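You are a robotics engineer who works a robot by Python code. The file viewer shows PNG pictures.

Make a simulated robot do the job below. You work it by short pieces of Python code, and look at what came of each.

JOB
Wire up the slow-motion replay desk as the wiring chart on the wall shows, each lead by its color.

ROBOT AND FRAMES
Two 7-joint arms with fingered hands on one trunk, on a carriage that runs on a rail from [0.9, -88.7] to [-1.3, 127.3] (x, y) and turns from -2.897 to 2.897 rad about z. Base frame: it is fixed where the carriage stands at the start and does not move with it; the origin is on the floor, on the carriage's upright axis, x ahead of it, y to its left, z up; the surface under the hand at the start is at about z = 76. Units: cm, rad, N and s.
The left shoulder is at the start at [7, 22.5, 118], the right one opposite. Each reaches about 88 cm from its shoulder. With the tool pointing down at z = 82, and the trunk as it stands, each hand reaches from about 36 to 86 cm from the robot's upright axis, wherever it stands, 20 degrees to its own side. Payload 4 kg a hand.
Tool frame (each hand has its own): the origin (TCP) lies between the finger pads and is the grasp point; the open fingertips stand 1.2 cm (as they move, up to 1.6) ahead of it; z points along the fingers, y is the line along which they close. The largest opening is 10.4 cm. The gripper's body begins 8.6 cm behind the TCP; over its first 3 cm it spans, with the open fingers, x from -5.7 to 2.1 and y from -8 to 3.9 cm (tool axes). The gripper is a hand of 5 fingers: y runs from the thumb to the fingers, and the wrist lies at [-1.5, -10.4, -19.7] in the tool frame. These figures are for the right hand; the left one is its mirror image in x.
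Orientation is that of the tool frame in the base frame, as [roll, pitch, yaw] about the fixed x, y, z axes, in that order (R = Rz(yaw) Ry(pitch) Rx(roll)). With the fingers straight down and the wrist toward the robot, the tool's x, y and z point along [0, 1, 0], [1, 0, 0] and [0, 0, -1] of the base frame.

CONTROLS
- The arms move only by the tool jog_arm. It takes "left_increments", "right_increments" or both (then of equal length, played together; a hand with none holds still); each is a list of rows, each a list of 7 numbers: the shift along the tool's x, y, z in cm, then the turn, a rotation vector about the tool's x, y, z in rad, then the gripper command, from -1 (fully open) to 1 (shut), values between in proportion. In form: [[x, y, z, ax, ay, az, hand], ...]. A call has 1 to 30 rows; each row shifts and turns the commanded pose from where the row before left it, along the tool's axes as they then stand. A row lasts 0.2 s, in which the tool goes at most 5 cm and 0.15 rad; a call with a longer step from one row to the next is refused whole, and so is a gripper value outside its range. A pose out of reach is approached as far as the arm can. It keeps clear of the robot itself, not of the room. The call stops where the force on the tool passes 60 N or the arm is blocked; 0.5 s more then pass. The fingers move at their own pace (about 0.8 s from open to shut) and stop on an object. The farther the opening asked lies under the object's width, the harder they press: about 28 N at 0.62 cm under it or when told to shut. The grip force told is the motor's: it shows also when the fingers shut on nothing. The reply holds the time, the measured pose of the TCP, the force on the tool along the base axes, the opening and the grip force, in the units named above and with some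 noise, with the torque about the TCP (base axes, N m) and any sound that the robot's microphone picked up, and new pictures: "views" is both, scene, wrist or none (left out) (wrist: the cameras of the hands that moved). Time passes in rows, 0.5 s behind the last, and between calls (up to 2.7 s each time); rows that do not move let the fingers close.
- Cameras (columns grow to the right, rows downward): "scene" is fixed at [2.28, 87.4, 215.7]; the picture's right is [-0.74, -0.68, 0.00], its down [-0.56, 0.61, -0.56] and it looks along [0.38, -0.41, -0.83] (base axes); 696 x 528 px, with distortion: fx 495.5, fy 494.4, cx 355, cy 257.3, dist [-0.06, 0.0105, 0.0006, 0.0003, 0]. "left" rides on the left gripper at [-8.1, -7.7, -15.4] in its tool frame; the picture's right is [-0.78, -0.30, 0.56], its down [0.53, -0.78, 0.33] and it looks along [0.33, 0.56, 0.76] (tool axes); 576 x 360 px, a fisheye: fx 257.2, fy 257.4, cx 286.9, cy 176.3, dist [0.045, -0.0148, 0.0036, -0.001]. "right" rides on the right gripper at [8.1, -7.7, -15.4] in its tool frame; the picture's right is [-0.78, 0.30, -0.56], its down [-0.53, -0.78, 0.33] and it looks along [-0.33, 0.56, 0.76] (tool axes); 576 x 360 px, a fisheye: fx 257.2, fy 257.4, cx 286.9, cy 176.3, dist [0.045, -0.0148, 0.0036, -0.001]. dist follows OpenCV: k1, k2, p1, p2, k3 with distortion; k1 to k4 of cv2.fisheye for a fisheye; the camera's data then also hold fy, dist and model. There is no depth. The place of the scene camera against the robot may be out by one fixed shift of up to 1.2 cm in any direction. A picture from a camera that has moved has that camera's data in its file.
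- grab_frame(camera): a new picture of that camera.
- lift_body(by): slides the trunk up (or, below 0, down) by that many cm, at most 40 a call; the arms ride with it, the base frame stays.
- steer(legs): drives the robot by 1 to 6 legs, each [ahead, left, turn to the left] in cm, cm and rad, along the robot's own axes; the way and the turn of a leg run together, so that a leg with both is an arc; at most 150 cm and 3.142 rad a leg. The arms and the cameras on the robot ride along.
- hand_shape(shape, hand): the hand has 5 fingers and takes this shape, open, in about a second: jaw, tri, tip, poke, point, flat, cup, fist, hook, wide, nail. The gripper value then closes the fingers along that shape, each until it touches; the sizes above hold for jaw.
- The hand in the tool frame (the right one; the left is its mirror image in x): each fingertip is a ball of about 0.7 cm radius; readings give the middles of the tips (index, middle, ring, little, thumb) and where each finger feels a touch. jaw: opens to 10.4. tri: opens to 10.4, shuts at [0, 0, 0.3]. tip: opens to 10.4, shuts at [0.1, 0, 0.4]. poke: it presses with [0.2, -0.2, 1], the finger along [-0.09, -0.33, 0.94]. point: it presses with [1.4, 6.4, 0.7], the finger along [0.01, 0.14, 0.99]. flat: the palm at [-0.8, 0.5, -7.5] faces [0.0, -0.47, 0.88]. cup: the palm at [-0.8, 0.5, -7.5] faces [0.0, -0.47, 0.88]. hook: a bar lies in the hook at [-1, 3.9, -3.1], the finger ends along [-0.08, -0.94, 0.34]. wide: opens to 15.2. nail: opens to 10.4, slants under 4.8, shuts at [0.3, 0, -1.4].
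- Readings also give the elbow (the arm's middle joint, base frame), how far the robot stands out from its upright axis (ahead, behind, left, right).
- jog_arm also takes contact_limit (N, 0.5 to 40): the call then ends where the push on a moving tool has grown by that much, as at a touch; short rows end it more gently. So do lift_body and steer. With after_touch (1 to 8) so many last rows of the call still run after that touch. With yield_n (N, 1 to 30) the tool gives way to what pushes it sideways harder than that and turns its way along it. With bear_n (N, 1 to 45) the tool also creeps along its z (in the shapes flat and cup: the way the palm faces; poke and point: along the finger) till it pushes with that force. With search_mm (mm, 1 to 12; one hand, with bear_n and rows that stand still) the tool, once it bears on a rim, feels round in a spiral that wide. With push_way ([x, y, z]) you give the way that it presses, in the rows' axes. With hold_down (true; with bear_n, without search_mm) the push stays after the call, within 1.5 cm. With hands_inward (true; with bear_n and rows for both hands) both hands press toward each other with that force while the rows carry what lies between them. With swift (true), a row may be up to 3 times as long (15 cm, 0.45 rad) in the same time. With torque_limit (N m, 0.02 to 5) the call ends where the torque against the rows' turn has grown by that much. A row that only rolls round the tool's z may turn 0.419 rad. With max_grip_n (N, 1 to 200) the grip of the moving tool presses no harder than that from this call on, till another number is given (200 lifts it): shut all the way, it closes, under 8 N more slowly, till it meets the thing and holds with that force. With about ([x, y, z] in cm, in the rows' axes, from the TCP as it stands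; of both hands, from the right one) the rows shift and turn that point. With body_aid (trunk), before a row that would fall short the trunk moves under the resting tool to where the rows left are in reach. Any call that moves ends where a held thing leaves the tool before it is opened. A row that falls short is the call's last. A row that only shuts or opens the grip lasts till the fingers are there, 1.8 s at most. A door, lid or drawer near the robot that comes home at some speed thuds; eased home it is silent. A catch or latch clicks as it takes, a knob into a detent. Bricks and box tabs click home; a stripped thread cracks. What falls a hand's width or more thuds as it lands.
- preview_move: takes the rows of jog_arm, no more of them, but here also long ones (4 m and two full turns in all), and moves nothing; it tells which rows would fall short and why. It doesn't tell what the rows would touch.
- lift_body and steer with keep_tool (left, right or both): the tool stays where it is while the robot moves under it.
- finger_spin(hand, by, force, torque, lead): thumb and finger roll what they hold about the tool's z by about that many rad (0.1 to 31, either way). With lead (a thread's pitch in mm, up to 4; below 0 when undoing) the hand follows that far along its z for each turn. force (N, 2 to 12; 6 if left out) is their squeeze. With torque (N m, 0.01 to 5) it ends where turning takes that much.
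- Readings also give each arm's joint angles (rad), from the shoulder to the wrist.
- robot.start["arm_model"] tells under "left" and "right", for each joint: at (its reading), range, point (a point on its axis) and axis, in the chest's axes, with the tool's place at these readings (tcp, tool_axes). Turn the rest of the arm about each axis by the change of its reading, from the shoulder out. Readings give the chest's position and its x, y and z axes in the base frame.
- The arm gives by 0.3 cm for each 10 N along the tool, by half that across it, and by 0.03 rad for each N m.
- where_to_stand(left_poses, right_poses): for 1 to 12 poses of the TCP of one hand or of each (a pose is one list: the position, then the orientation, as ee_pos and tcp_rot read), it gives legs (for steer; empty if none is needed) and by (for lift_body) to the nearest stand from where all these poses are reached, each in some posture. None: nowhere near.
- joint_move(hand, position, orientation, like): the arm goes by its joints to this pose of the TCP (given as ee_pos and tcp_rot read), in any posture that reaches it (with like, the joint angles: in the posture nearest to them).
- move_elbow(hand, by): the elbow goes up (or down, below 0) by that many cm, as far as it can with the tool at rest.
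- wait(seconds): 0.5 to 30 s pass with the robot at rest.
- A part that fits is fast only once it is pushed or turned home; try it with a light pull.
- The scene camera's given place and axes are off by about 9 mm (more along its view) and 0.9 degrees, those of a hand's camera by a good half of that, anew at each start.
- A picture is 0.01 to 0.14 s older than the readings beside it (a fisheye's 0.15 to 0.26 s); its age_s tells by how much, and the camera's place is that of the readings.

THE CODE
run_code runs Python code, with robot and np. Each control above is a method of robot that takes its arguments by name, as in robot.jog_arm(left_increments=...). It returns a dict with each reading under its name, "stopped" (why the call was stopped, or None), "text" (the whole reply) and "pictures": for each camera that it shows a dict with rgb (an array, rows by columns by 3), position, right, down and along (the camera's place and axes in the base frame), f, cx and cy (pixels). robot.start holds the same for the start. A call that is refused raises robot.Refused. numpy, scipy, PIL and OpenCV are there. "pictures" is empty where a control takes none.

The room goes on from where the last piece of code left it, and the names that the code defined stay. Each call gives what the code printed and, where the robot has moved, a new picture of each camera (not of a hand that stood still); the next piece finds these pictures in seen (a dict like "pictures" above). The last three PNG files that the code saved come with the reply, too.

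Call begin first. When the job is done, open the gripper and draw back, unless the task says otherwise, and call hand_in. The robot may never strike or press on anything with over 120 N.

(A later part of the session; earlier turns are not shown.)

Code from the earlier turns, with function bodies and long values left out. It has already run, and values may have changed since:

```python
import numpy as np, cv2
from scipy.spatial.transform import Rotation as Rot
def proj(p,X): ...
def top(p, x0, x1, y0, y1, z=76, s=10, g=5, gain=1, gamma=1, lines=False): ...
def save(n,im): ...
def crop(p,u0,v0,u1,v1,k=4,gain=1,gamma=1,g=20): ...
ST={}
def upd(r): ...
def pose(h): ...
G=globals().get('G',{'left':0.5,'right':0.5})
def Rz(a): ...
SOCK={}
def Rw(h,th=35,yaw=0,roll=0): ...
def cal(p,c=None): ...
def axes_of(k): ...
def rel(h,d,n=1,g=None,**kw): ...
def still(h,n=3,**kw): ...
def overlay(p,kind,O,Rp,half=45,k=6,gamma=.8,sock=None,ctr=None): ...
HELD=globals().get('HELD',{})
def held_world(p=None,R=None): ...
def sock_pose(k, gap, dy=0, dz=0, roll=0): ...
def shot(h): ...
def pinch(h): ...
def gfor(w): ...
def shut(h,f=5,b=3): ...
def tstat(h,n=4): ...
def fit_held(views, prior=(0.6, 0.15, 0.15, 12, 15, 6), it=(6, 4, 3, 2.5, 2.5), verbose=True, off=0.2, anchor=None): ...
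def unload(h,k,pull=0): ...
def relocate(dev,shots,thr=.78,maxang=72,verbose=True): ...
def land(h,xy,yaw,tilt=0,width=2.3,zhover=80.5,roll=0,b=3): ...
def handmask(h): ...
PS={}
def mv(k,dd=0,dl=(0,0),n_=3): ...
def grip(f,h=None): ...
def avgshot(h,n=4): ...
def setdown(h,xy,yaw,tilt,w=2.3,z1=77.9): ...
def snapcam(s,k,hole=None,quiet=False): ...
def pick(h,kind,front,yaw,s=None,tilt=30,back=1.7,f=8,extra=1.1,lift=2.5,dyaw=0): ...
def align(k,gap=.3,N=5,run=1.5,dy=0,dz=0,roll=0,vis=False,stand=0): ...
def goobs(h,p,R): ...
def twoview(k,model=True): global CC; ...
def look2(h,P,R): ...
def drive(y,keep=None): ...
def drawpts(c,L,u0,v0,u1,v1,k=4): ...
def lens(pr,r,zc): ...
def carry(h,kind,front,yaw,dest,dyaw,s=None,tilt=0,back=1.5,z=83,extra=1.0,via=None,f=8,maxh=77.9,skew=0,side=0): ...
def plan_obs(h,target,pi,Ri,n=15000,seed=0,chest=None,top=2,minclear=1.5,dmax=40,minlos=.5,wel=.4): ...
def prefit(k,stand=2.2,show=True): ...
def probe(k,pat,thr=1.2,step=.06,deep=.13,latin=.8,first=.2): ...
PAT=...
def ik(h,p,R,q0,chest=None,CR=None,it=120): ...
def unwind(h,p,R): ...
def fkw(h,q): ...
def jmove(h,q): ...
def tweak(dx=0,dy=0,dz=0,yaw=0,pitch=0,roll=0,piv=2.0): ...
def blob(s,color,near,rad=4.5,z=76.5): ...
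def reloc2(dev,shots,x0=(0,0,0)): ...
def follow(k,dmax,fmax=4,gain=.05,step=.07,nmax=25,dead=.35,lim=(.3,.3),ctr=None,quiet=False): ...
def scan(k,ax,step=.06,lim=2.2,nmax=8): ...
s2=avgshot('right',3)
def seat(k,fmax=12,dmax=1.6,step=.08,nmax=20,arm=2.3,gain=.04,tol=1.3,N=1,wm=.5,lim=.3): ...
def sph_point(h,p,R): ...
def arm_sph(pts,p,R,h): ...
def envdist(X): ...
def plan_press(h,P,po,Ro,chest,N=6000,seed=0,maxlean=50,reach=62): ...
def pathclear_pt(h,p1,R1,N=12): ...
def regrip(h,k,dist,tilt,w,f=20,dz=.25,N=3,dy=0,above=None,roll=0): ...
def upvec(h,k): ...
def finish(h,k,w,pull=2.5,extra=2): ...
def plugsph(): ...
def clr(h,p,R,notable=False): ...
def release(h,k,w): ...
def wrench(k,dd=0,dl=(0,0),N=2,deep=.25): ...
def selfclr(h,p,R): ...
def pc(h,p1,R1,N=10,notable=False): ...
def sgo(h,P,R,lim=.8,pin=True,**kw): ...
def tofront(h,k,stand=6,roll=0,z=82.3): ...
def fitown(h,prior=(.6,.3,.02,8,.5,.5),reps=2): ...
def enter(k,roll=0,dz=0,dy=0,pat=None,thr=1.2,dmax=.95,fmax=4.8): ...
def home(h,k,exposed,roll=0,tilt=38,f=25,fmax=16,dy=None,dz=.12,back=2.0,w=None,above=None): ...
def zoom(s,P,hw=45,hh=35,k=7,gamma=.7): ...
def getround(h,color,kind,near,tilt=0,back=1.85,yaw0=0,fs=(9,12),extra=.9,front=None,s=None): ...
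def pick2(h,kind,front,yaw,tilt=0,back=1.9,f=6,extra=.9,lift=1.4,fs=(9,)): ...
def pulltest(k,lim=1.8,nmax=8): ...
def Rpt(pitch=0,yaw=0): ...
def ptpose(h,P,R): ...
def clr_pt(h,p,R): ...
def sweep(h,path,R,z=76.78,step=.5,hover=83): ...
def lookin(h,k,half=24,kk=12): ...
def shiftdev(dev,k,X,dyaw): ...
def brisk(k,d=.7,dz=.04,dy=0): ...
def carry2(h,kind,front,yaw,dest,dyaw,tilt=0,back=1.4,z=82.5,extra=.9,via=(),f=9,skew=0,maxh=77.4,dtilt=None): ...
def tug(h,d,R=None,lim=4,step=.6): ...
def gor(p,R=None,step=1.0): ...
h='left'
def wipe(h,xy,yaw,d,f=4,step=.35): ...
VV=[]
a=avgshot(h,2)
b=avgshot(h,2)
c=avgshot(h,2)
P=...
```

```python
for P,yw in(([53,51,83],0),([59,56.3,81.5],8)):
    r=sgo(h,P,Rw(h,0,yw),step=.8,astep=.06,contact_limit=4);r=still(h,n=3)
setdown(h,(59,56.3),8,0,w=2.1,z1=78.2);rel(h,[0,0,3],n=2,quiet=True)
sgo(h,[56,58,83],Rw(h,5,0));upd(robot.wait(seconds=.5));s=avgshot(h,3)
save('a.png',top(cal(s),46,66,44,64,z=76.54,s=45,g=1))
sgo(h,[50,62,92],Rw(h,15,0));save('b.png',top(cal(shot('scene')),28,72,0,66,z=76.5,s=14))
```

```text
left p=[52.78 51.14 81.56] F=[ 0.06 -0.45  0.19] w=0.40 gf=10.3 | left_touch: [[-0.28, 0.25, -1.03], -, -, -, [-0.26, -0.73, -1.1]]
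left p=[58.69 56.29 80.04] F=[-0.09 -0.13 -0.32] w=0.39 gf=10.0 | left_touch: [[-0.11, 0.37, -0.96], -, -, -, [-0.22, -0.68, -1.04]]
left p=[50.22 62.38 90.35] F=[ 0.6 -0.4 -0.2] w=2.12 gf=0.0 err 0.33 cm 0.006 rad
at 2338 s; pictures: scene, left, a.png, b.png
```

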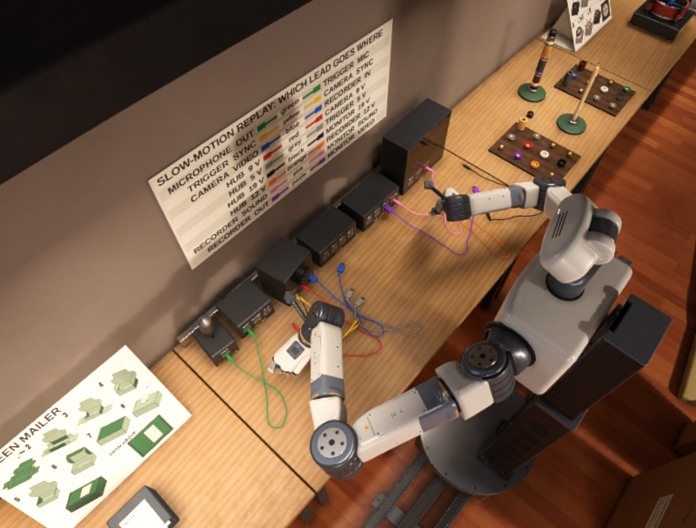

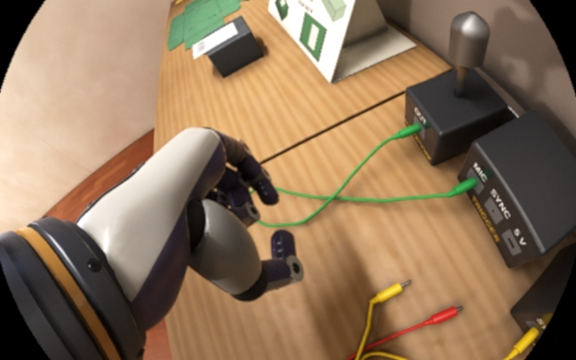

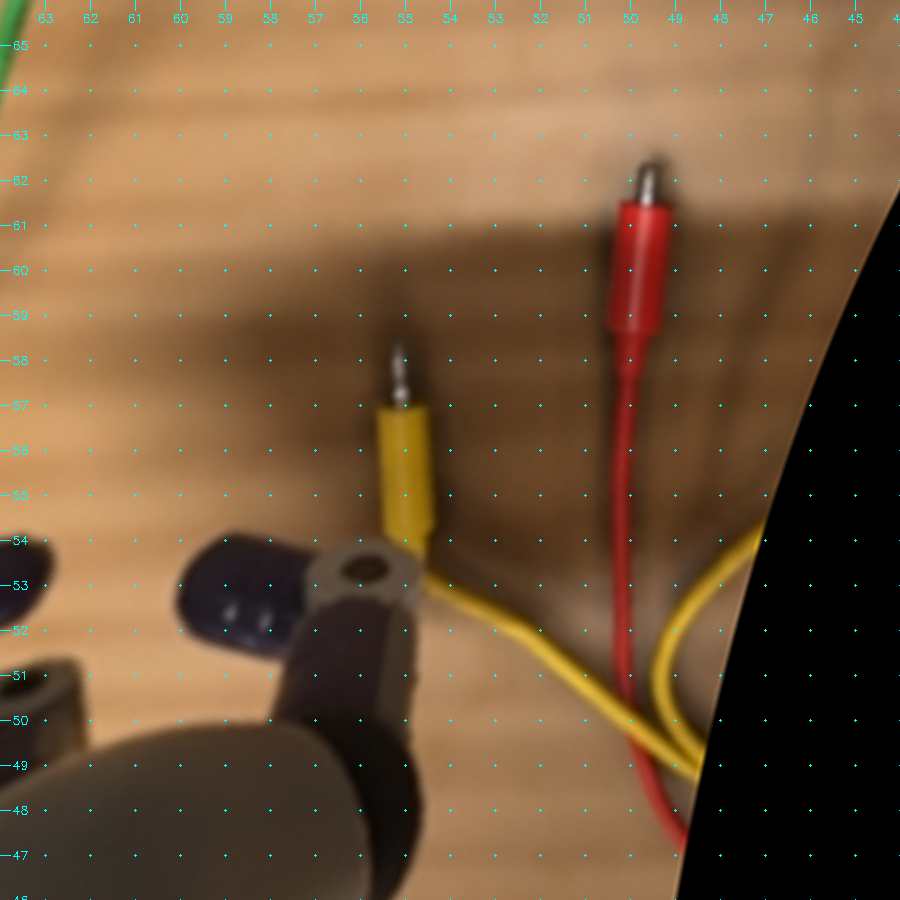

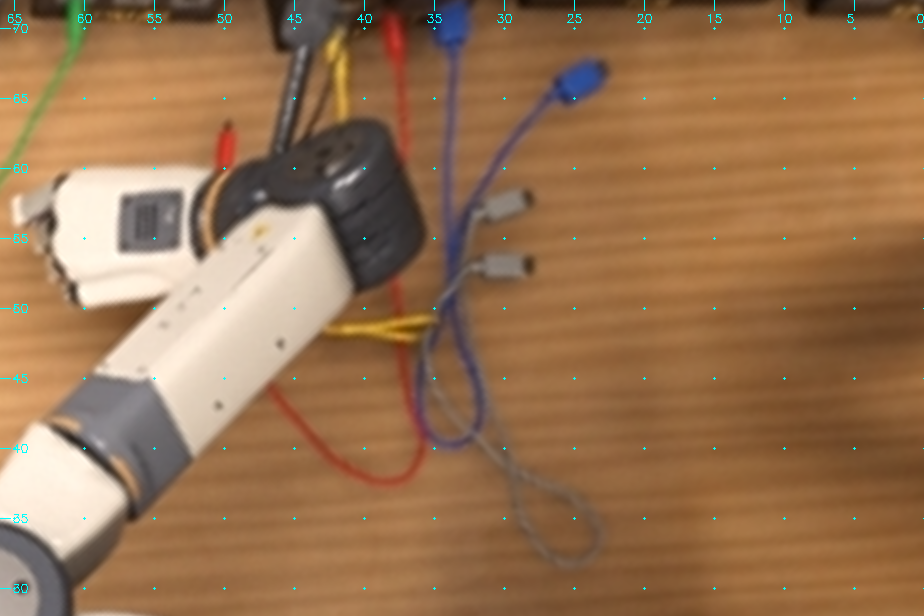

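```python
import inspect
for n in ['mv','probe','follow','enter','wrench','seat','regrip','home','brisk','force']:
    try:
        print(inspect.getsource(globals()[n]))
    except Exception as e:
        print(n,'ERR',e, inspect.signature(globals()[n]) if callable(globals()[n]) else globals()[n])
print(PAT,PS)
s=shot('scene');save('a.png',top(cal(s),22,85,-50,80,z=76.5,s=9,g=5))
l=shot('left');r=shot('right');save('b.png',np.vstack([l['rgb'],r['rgb']]))
```

```text
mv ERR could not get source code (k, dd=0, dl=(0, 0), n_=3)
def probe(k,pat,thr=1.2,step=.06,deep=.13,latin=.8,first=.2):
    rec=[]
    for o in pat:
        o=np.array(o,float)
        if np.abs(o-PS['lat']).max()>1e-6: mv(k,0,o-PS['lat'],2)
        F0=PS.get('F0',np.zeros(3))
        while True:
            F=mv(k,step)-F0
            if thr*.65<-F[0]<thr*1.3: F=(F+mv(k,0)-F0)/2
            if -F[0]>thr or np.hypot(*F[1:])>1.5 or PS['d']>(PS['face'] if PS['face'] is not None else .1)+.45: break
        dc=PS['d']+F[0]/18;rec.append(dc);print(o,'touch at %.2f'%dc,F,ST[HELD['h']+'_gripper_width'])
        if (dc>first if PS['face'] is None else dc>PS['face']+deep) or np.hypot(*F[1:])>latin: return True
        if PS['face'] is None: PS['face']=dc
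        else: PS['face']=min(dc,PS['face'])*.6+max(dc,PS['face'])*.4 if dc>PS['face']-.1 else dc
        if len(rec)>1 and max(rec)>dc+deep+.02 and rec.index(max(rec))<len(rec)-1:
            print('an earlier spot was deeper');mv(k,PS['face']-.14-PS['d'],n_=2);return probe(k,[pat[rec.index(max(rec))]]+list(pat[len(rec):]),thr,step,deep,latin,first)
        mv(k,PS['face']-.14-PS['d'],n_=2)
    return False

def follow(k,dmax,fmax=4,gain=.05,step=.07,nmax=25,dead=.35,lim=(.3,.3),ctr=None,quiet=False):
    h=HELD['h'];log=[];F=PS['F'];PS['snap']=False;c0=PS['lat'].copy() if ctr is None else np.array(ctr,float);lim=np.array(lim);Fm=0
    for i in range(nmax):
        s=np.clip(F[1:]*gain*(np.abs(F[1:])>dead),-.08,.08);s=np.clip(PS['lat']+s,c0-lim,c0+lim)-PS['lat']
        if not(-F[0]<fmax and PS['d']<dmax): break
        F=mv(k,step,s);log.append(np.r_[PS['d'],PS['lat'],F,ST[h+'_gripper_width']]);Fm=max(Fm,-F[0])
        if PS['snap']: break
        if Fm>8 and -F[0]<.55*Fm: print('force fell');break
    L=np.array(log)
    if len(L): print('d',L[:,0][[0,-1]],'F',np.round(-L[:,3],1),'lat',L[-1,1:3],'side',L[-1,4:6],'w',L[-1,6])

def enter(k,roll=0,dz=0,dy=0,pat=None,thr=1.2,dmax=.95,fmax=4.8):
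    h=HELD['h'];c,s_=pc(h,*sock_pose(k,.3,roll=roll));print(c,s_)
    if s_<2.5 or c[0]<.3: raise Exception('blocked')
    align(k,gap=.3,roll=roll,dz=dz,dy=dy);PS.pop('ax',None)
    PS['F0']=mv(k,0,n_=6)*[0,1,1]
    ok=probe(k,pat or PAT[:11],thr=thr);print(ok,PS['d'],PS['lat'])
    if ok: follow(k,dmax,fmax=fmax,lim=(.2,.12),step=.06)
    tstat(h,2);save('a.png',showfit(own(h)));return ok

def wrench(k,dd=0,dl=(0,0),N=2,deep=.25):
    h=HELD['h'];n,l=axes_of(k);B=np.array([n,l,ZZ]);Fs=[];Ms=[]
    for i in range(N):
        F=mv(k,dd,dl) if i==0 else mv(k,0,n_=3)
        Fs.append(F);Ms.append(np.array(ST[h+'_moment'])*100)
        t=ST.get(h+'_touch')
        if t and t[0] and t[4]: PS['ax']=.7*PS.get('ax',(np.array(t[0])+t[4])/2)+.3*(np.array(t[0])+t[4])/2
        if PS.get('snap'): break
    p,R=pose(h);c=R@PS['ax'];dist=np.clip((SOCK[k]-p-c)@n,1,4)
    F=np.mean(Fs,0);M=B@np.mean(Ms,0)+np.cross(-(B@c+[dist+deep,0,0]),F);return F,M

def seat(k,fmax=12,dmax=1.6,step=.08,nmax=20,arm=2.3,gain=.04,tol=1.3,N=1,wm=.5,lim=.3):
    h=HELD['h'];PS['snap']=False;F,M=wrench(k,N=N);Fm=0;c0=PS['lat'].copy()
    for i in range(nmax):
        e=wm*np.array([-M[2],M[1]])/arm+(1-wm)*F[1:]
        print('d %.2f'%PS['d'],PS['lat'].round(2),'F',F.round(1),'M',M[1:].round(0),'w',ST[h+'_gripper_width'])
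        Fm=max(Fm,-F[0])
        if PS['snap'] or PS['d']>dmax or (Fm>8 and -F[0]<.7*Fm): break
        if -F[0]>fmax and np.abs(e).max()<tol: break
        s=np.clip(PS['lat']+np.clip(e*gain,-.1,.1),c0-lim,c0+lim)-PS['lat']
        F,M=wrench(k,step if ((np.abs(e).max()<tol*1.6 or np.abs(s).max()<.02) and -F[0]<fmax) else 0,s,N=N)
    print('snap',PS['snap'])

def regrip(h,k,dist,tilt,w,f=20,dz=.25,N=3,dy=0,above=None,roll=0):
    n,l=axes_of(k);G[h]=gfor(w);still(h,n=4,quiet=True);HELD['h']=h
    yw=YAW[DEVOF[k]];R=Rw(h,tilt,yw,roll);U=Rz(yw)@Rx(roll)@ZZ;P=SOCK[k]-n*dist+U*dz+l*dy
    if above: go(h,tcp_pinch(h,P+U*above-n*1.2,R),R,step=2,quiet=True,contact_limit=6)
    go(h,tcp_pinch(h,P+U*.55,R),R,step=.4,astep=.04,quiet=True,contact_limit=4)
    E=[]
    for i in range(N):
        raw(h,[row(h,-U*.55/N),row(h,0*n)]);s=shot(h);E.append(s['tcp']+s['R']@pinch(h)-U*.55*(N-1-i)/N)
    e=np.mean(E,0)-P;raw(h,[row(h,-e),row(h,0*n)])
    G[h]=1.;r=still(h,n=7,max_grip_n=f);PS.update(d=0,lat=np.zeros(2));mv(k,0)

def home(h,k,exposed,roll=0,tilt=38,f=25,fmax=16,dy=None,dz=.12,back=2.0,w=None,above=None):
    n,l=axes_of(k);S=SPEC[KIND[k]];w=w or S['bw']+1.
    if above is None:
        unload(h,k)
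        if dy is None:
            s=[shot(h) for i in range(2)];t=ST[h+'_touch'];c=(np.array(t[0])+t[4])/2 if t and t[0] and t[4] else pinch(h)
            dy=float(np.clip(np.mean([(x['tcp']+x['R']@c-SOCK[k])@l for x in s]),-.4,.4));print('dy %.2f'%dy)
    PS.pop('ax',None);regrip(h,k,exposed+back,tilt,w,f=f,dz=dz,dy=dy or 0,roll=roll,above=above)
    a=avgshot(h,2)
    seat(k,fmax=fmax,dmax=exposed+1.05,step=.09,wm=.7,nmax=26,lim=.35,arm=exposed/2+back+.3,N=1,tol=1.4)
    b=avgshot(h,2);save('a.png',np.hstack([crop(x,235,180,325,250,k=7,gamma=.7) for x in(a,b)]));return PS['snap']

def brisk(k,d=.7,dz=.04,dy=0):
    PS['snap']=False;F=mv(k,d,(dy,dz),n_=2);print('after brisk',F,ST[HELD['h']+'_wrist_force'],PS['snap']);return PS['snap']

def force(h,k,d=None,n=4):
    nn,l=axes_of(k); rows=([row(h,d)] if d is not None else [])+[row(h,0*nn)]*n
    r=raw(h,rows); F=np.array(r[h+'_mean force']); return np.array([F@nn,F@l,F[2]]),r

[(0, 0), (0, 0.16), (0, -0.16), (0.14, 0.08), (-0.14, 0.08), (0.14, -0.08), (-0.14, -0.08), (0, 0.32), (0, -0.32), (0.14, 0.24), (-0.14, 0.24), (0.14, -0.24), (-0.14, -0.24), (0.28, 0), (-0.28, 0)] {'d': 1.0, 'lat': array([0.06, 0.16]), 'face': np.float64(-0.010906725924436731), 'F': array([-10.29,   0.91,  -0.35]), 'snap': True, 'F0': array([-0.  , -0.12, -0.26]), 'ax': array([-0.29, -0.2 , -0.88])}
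at 2338 s; pictures: a.png, b.png
```

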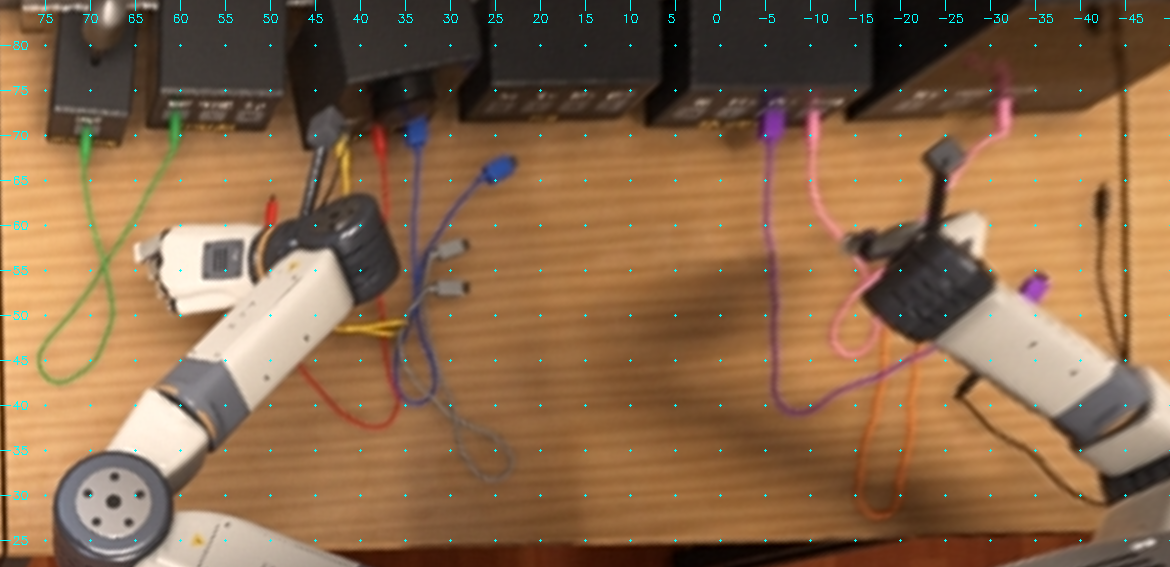

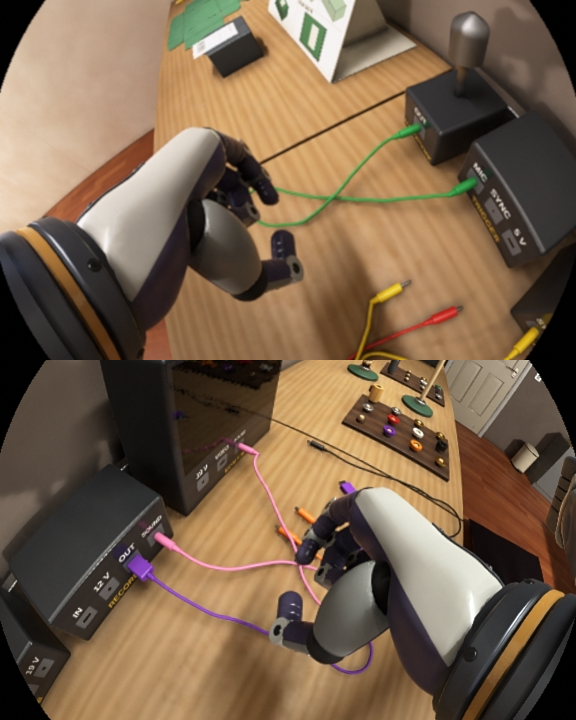

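```python
h='left';G[h]=gfor(2.1)
print(ST['left_joint angles'],ST['left_elbow'])
sgo(h,[53.5,56.5,82.5],Rw(h,0,0));upd(robot.wait(seconds=.5));s=avgshot(h,3)
save('a.png',top(cal(s),45,66,44,63,z=76.55,s=40,g=1,gamma=.8));save('b.png',s['rgb'])
print(ST['left_joint angles'],ST['left_elbow'])
```

```text
[1.101, 1.175, -1.337, 1.976, 0.71, -1.756, 2.419] [19.88, 72.8, 113.43]
left p=[53.01 56.44 81.21] F=[ 0.2 -0.4 -0.1] w=2.12 gf=0.1 err 0.32 cm 0.004 rad
[1.073, 0.836, -1.422, 1.609, 0.771, -1.819, 2.342] [27.85, 66.45, 108.24]
at 2340 s; pictures: scene, left, a.png, b.png
```

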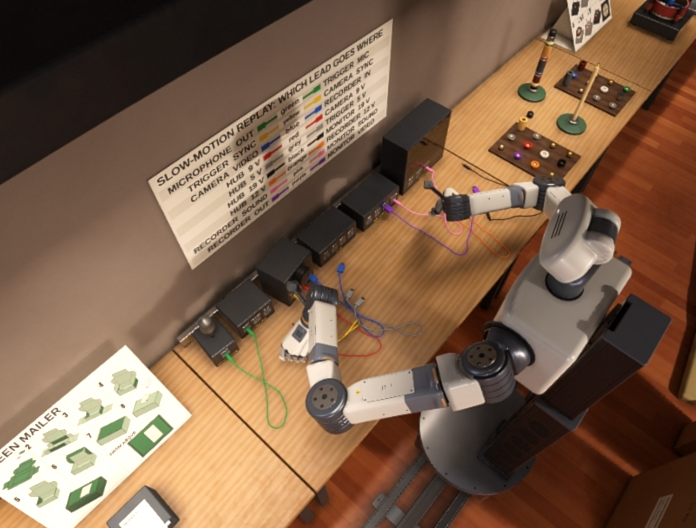

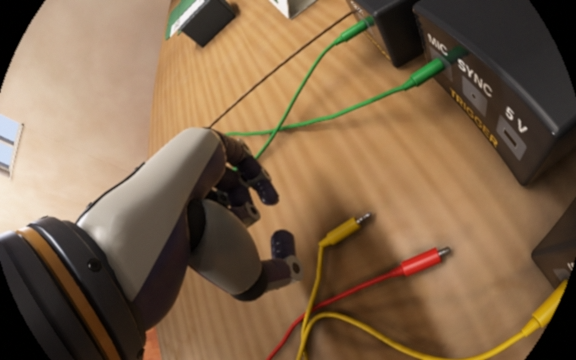

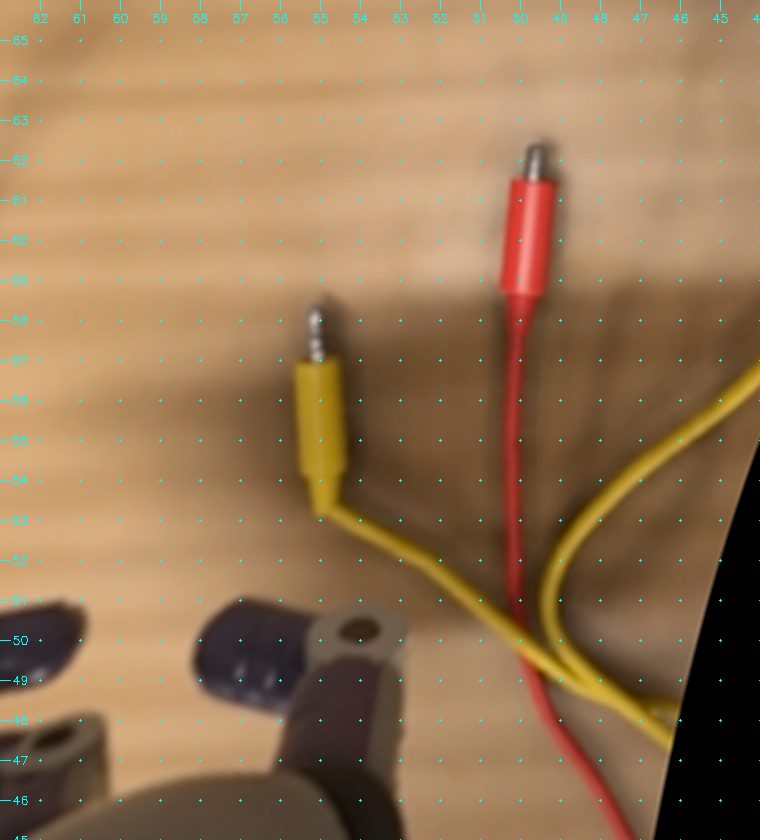

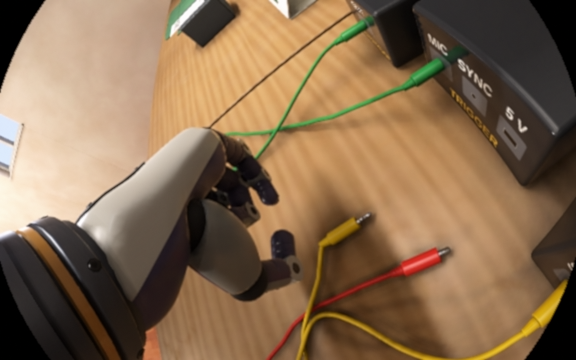

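```python
relocate('T',[s])
pick2('left','jack',(57.0,55.1),2.5,tilt=0,back=1.8,f=6,fs=(9,12))
```

```text
T 2 obs, moved [-0.03 -0.09  0.56] rms 0.39
{'TMIC': array([69.78, 61.04, 79.92]), 'TSYNC': array([69.69, 56.99, 79.91]), 'T5': array([69.51, 52.95, 80.  ])} yaw -1.9
left p=[54.75 55.5  77.6 ] F=[0.4 0.1 0.4] w=2.05 gf=0.1 err 0.42 cm 0.008 rad
left p=[54.92 55.29 75.28] F=[-0.58  0.01  2.08] w=2.05 gf=0.1 | left_touch: [[-0.61, 1.46, -0.67], -, -, -, -]
tips [55.13 56.96 76.68 55.28 53.59 76.8 ]
left p=[54.92 55.29 75.27] F=[-0.2   0.62  2.88] w=0.68 gf=6.1 | left_touch: [[-0.51, 0.72, -1.06], -, -, -, [-0.21, -0.76, -1.38]]
tips [55.23 56.32 76.61 55.15 54.1  76.85]
on table: front [56.81 55.22] yaw 2.4 n 72
grip 9.5 0.5
grip 12.2 0.42
touch [-0.42  0.39 -1.22 -0.28 -0.62 -1.29] w,gf [ 0.42 12.1 ] tips [-0.39  0.79 -1.28 -0.27 -1.12 -1.52] others []
O [-1.97 -0.06 -1.24] axis [-1.    0.    0.01]
at 2352 s; pictures: scene, left, a.png
```

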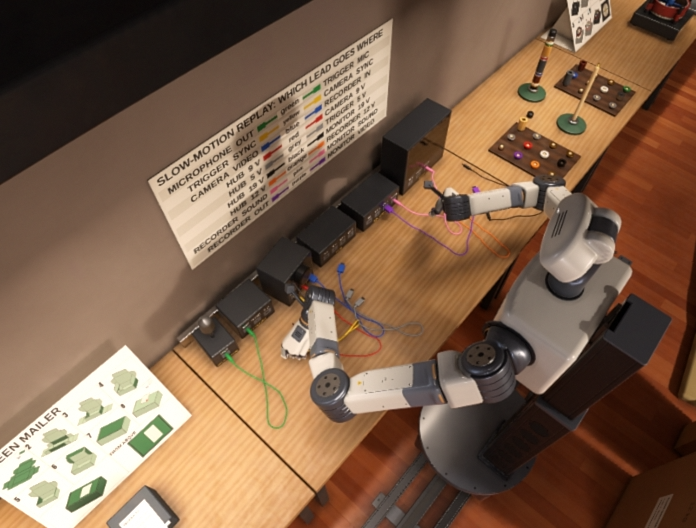

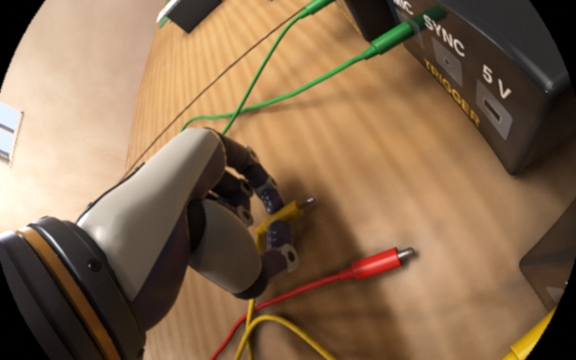

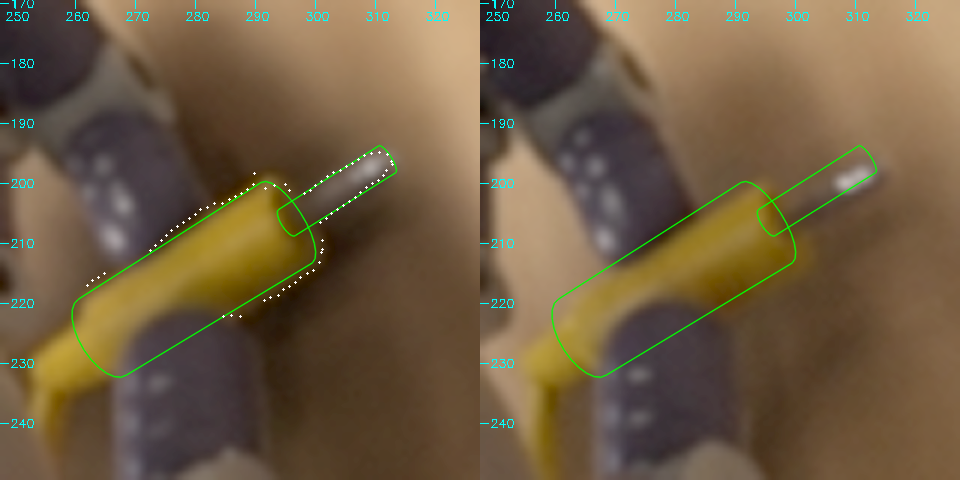

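```python
h='left';k='TSYNC'
tofront(h,k,6.5);tstat(h,2)
s1=avgshot(h,3);relocate('T',[s,s1])
im=fitown(h);save('a.png',im);print(HELD)
print(pc(h,*sock_pose(k,.3)))
```

```text
touch [-0.31  0.39 -1.07 -0.27 -0.54 -1.28] w,gf [ 0.41 11.75] tips [-0.39  0.79 -1.28 -0.27 -1.12 -1.52] others []
T 2 obs, moved [-0. -0. -0.] rms 0.40
{'TMIC': array([69.78, 61.04, 79.92]), 'TSYNC': array([69.69, 56.99, 79.91]), 'T5': array([69.51, 52.95, 80.  ])} yaw -1.9
fit d [-0.    0.   -0.   -0.1   0.01 -0.  ] n [(21, 52)] rms 0.63 O [-2.11 -0.13 -1.23] tilt 0.5 yaw 2.3 anch [ 1.83  0.   -0.  ] off []
{'h': 'left', 'kind': 'jack', 'O': array([-2.11, -0.13, -1.23]), 'R': array([[-1.  ,  0.04, -0.01],
       [ 0.04,  1.  , -0.  ],
       [ 0.01, -0.  , -1.  ]]), 'on': True}
((0.38, 'plug', 6), 38.5)
at 2357 s; pictures: scene, left, a.png
```

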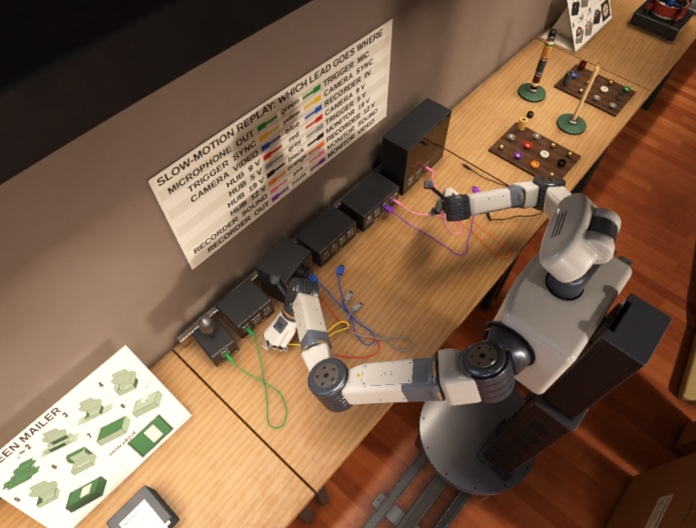

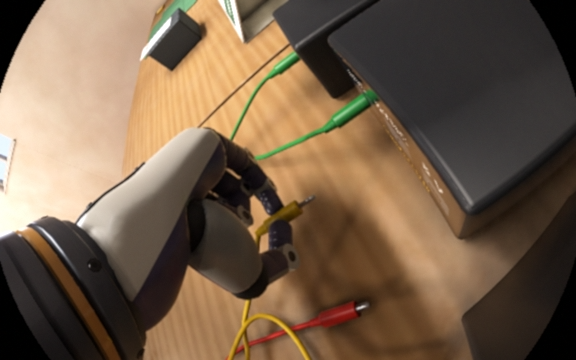

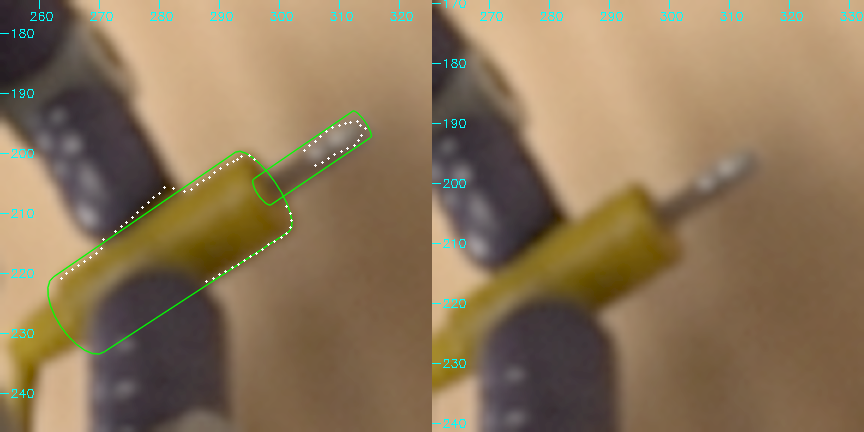

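```python
a=avgshot(h,6);c=cal(a);O_,Rp=held_world(a['tcp'],a['R'])
save('a.png',np.hstack([overlay(c,'jack',O_,Rp,half=28,k=11,gamma=.6,ctr=O_-Rp[:,0]*.3),overlay(c,None,O_,None,half=28,k=11,gamma=.6,ctr=O_-Rp[:,0]*.3)]))
print(proj(c,O_),proj(c,O_+Rp[:,0]*1.4),proj(c,O_-Rp[:,0]*2.8))
for d in ([.1,0,0],[0,.1,0],[0,0,.1]): print(d,np.array(proj(c,O_+d))-proj(c,O_))
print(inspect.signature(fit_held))
```

```text
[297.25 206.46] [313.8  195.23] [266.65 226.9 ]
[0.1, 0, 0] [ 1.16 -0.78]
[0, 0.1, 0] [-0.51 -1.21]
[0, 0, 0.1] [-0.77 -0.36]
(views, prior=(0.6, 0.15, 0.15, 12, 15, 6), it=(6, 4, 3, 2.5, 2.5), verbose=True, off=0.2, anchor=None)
at 2357 s; pictures: a.png
```

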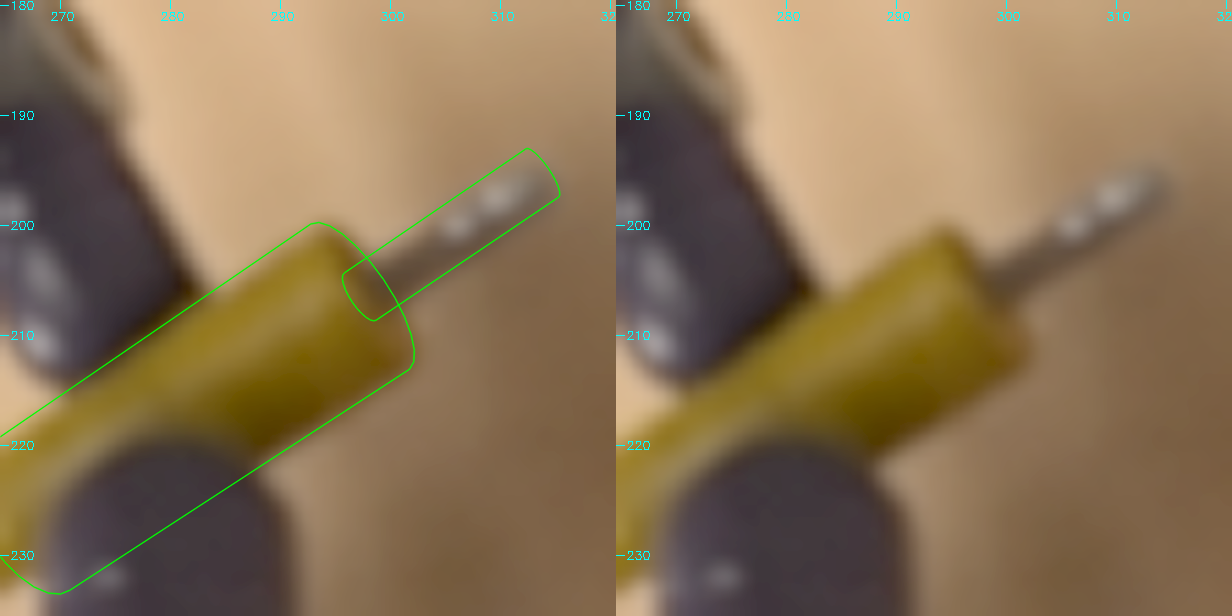

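```python
def turnheld(dyaw=0,dtilt=0,dx=0):
    h=HELD['h'];p,R=pose(h);O,Rp=held_world(p,R);A=O-Rp[:,0]*((HELD['O']-pinch(h))@HELD['R'][:,0])
    Q=Rz(dyaw)@Rot.from_rotvec(np.radians(dtilt)*Rp[:,1]).as_matrix();O2=A+Q@(O-A)+Rp[:,0]*dx
    HELD['O']=R.T@(O2-p);HELD['R']=R.T@Q@Rp
turnheld(-1.2,0,-.04);print(HELD)
for ro in(-10,0,6,12,18): print(ro,clr(h,*sock_pose(k,-1.0,roll=ro)))
```

```text
{'h': 'left', 'kind': 'jack', 'O': array([-2.07, -0.17, -1.24]), 'R': array([[-1.  ,  0.02, -0.01],
       [ 0.02,  1.  , -0.  ],
       [ 0.01, -0.  , -1.  ]]), 'on': True}
-10 [(-0.34, 'plug', 6), (0.55, 'T', 4)]
0 [(0.18, 'T', 4), (0.22, 'plug', 6)]
6 [(-0.87, 'C', 16), (0.01, 'T', 4)]
12 [(-2.19, 'C', 16), (-0.05, 'T', 4)]
18 [(-2.83, 'C', 16), (-0.68, 'lens', 17)]
at 2357 s; pictures: none, as the robot has not moved
```

```python
ok=enter(k,dz=.07,dmax=.85)
```

```text
(0.39, 'plug', 6) 38.5
align err [-0.26 -0.13 -0.13] sd [0.06 0.05 0.08]
[0. 0.] touch at -0.03 [-1.55  0.19 -0.04] 0.47
[0.   0.16] touch at 0.05 [-1.44  1.09 -0.9 ] 0.44
True 0.13367290735690973 [0.   0.16]
d [0.19 0.43] F [2.4 3.4 4.5 4.5 5. ] lat [0.08 0.04] side [ 0.14 -0.43] w 0.44
touch [-0.81  0.27 -1.06 -0.53 -0.72 -1.31] w,gf [ 0.44 11.85] tips [-0.76  0.8  -1.4  -0.49 -1.11 -1.53] others []
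at 2385 s; pictures: scene, left, a.png
```

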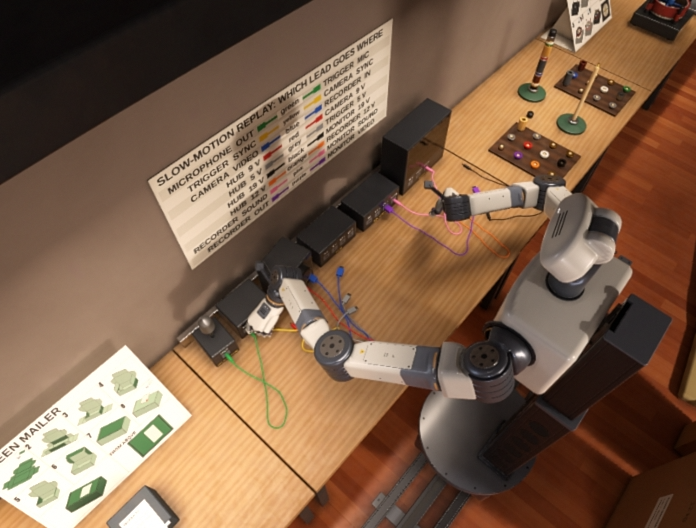

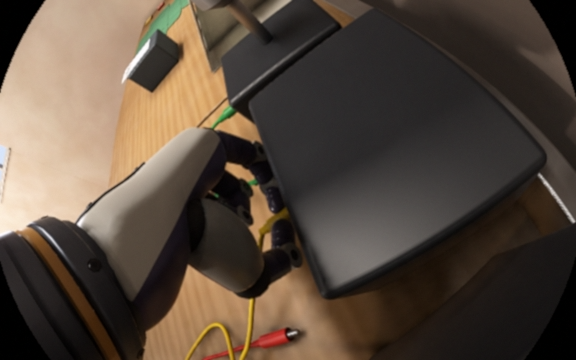

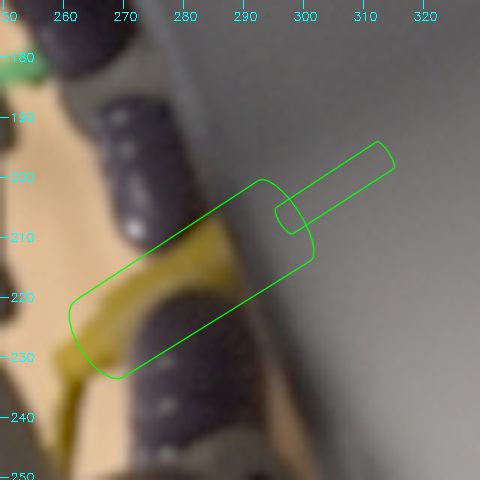

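```python
print(ST['text'][:1500])
unload(h,k);tstat(h,3)
a=avgshot(h,3);save('a.png',crop(a,225,150,335,260,k=8,gamma=.6))
s2=avgshot('scene',4);save('b.png',zoom(s2,SOCK[k],hw=45,hh=35,k=10))
```

```text
Traceback (most recent call last):
  File "code230", line 1, in <module>
    print(ST['text'][:1500])
          ~~^^^^^^^^
KeyError: 'text'
at 2385 s; pictures: none, as the robot has not moved
```

```python
print({a:b for a,b in ST.items() if a.startswith('left')})
unload(h,k);tstat(h,3)
a=avgshot(h,3);save('a.png',crop(a,225,150,335,260,k=8,gamma=.6))
s2=avgshot('scene',4);save('b.png',zoom(s2,SOCK[k],hw=45,hh=35,k=10))
```

```text
{'left_ee_pos': [66.65, 57.53, 78.74], 'left_tcp_rot': [-3.134, 0.01, 3.09], 'left_wrist_force': [-5.3, -0.4, -0.8], 'left_moment': [0.04, -0.06, 0.0], 'left_gripper_width': 0.44, 'left_grip_force': 11.8, 'left_shape': 'nail', 'left_fingertips': [[-0.76, 0.8, -1.4], [0.79, -0.16, -5.84], [2.51, -0.42, -6.51], [3.67, -0.48, -7.04], [-0.49, -1.11, -1.53]], 'left_joint angles': [1.166, 0.483, -1.435, 0.859, 0.728, -1.529, 1.995], 'left_elbow': [35.26, 56.78, 107.82], 'left_mean force': [-4.66, 0.11, -0.08], "left joints allow a turn about the tool's z of": [1.571, -0.349], 'left_touch': [[-0.8, 0.28, -1.03], None, None, None, [-0.52, -0.7, -1.31]], 'left hand out of reach, approached as far as the arm can': "row 3 (row 3: the arm would meet the robot's body; short by 0.5 cm and 0.017 rad)", 'left_still pressing with': 7}
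force [ 0.68 -0.03  0.35]
touch [-0.21  0.27 -1.08 -0.32 -0.61 -1.12] w,gf [ 0.42 12.27] tips [-0.42  0.78 -1.33 -0.49 -1.21 -1.53] others []
at 2390 s; pictures: scene, a.png, b.png
```

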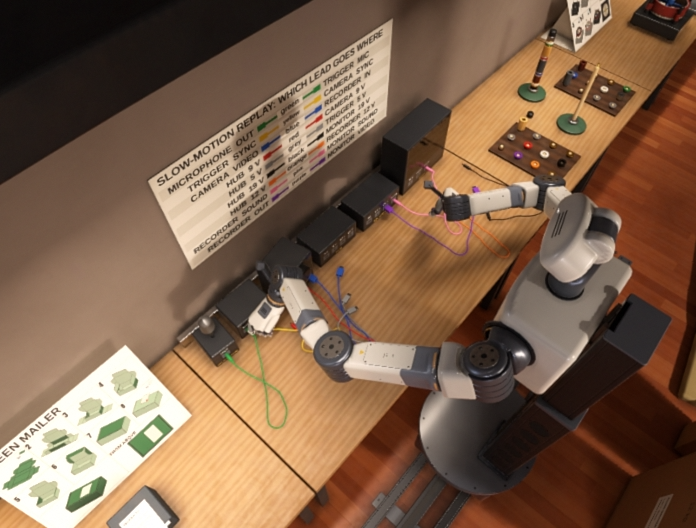

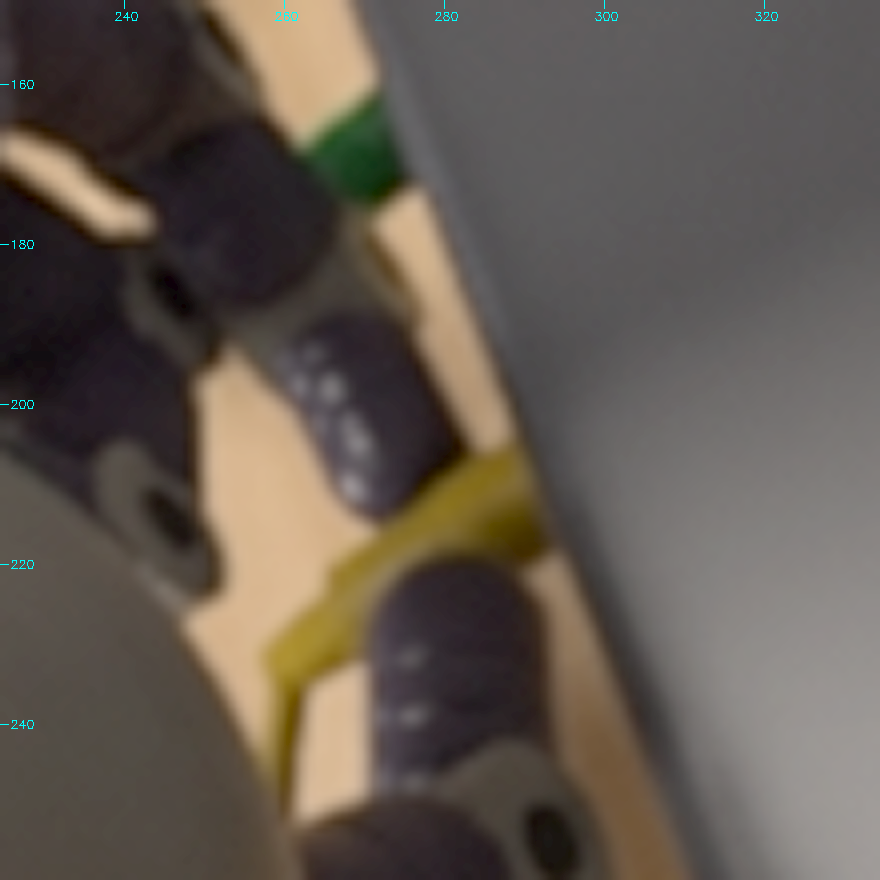

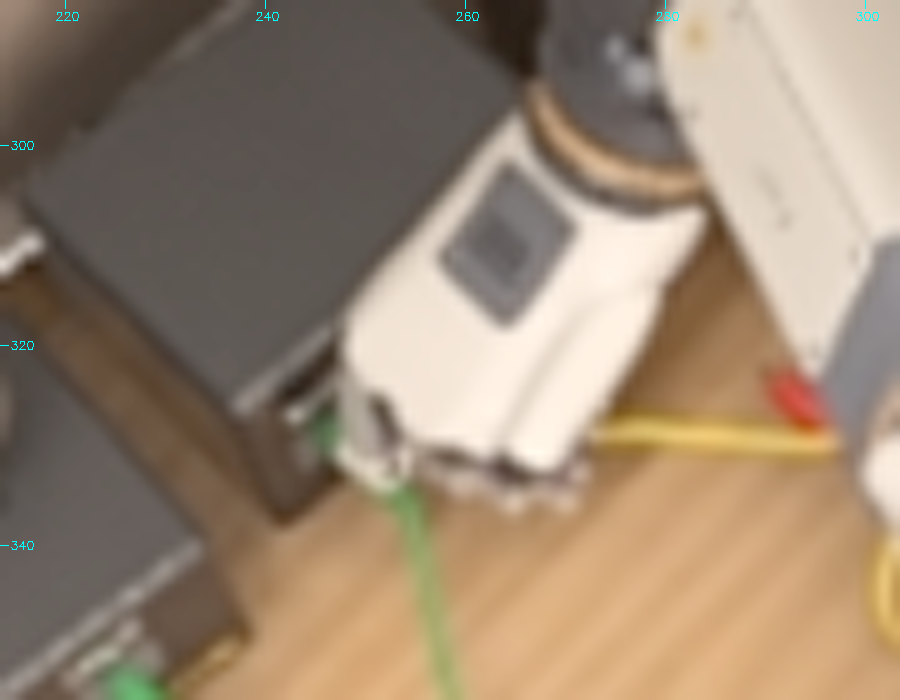

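```python
res=plan_obs('right',SOCK[k]-axes_of(k)[0]*.5,*pose('left'))
print(ST['right_joint angles'],ST['right_elbow'])
```

```text
phi 72 el 14 d 40 los 0.6 az 48 e 15 roll -69 [71.67 31.94 93.3 ] elbow [ 36.12  -6.32 102.32]
phi 73 el 21 d 39 los 0.7 az 27 e -6 roll -51 [76.33 28.1  89.95] elbow [ 36.79  -6.09 103.46]
[0.773, 0.805, -1.025, 2.114, 0.319, -2.004, 2.409] [25.24, -25.82, 102.7]
at 2390 s; pictures: none, as the robot has not moved
```

```python
def nud(dd=0,dl=(0,0)):
    F=mv(k,dd,dl);T=np.array(ST[h+'_fingertips'])[[0,4]];print('d %.2f'%PS['d'],PS['lat'].round(2),'F',F.round(1),'M',ST[h+'_moment'],'tips',T.ravel(),'p',ST[h+'_ee_pos'])
nud();nud(0,(0,.12));nud(0,(0,-.24));nud(0,(0,.12));nud(0,(.12,0));nud(0,(-.24,0));nud(0,(.12,0))
for i in range(5): nud(.08)
```

```text
d 0.43 [0.08 0.04] F [-0.1 -0.6  0.5] M [0.01, -0.01, -0.02] tips [-0.42  0.78 -1.33 -0.49 -1.21 -1.53] p [66.4, 57.41, 78.94]
d 0.43 [0.08 0.16] F [ 0.1 -0.4  0.3] M [-0.03, -0.02, 0.02] tips [-0.42  0.78 -1.33 -0.39 -1.01 -1.55] p [66.5, 57.41, 79.07]
d 0.43 [ 0.08 -0.08] F [-0.2 -0.   0.8] M [0.01, -0.01, 0.0] tips [-0.39  0.88 -1.39 -0.39 -1.01 -1.55] p [66.5, 57.36, 78.75]
d 0.43 [0.08 0.04] F [-1.4  0.6  0.3] M [0.03, -0.01, 0.03] tips [-0.35  0.74 -1.3  -0.39 -1.01 -1.55] p [66.44, 57.35, 78.82]
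d 0.43 [0.2  0.04] F [-1.2  0.1  0.5] M [-0.03, -0.03, 0.03] tips [-0.35  0.74 -1.3  -0.32 -1.04 -1.5 ] p [66.57, 57.32, 78.84]
d 0.43 [-0.04  0.04] F [-0.5  0.8  0.3] M [0.0, -0.05, 0.04] tips [-0.41  0.76 -1.38 -0.42 -1.13 -1.5 ] p [66.5, 57.23, 78.88]
d 0.43 [0.08 0.04] F [-0.  -0.2  0.7] M [-0.04, -0.06, 0.03] tips [-0.41  0.76 -1.38 -0.42 -1.13 -1.5 ] p [66.59, 57.37, 78.79]
d 0.51 [0.08 0.04] F [-1.5 -0.   0.4] M [0.01, -0.02, 0.0] tips [-0.43  0.82 -1.24 -0.28 -1.13 -1.54] p [66.6, 57.41, 78.81]
d 0.59 [0.08 0.04] F [-2.6 -0.1  0.5] M [-0.02, -0.05, 0.01] tips [-0.43  0.82 -1.24 -0.28 -1.13 -1.54] p [66.65, 57.46, 78.82]
d 0.67 [0.08 0.04] F [-2.5  0.   0.2] M [-0.06, -0.05, 0.0] tips [-0.34  0.78 -1.37 -0.28 -1.13 -1.54] p [66.67, 57.42, 78.85]
d 0.75 [0.08 0.04] F [-3.3  0.6  0.1] M [0.02, -0.05, 0.04] tips [-0.34  0.78 -1.37 -0.28 -1.13 -1.54] p [66.75, 57.41, 78.97]
d 0.83 [0.08 0.04] F [-4.5  0.4  0.2] M [0.0, -0.1, 0.05] tips [-0.34  0.78 -1.37 -0.28 -1.13 -1.54] p [66.78, 57.23, 78.83]
at 2401 s; pictures: scene, left
```

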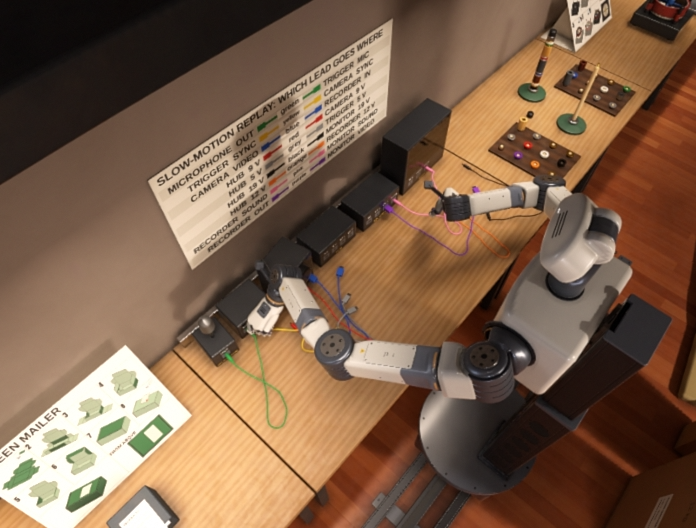

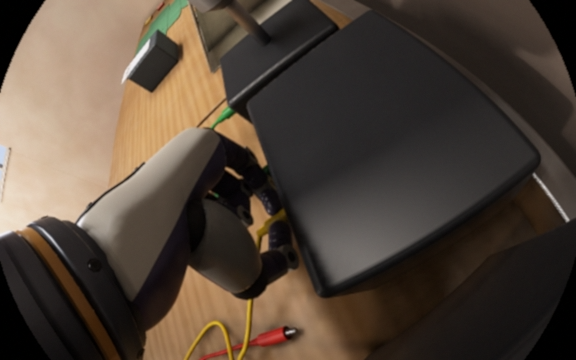

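```python
a0=avgshot(h,2)
for i in range(4):
    nud(.07)
    if -PS['F'][0]>6: break
a=avgshot(h,2);save('a.png',np.hstack([crop(x,240,180,310,250,k=8,gamma=.6) for x in(a0,a)]));tstat(h,2)
```

```text
d 0.90 [0.08 0.04] F [-4.2  0.7  0.3] M [-0.04, -0.06, 0.02] tips [-0.34  0.78 -1.37 -0.28 -1.13 -1.54] p [66.78, 57.23, 78.83]
d 0.97 [0.08 0.04] F [-3.7  0.7  0.6] M [0.01, -0.05, -0.01] tips [-0.34  0.78 -1.37 -0.28 -1.13 -1.54] p [66.93, 57.28, 78.83]
d 1.04 [0.08 0.04] F [-3.   0.1  0.3] M [0.0, -0.02, 0.02] tips [-0.34  0.78 -1.37 -0.28 -1.13 -1.54] p [67.08, 57.33, 78.84]
d 1.11 [0.08 0.04] F [-3.7  0.3  0.8] M [0.02, -0.04, 0.03] tips [-0.34  0.78 -1.37 -0.28 -1.13 -1.54] p [67.22, 57.35, 78.73]
touch [-0.28  0.31 -1.17 -0.15 -0.59 -1.08] w,gf [ 0.37 11.85] tips [-0.34  0.78 -1.37 -0.28 -1.13 -1.54] others []
at 2405 s; pictures: scene, a.png
```

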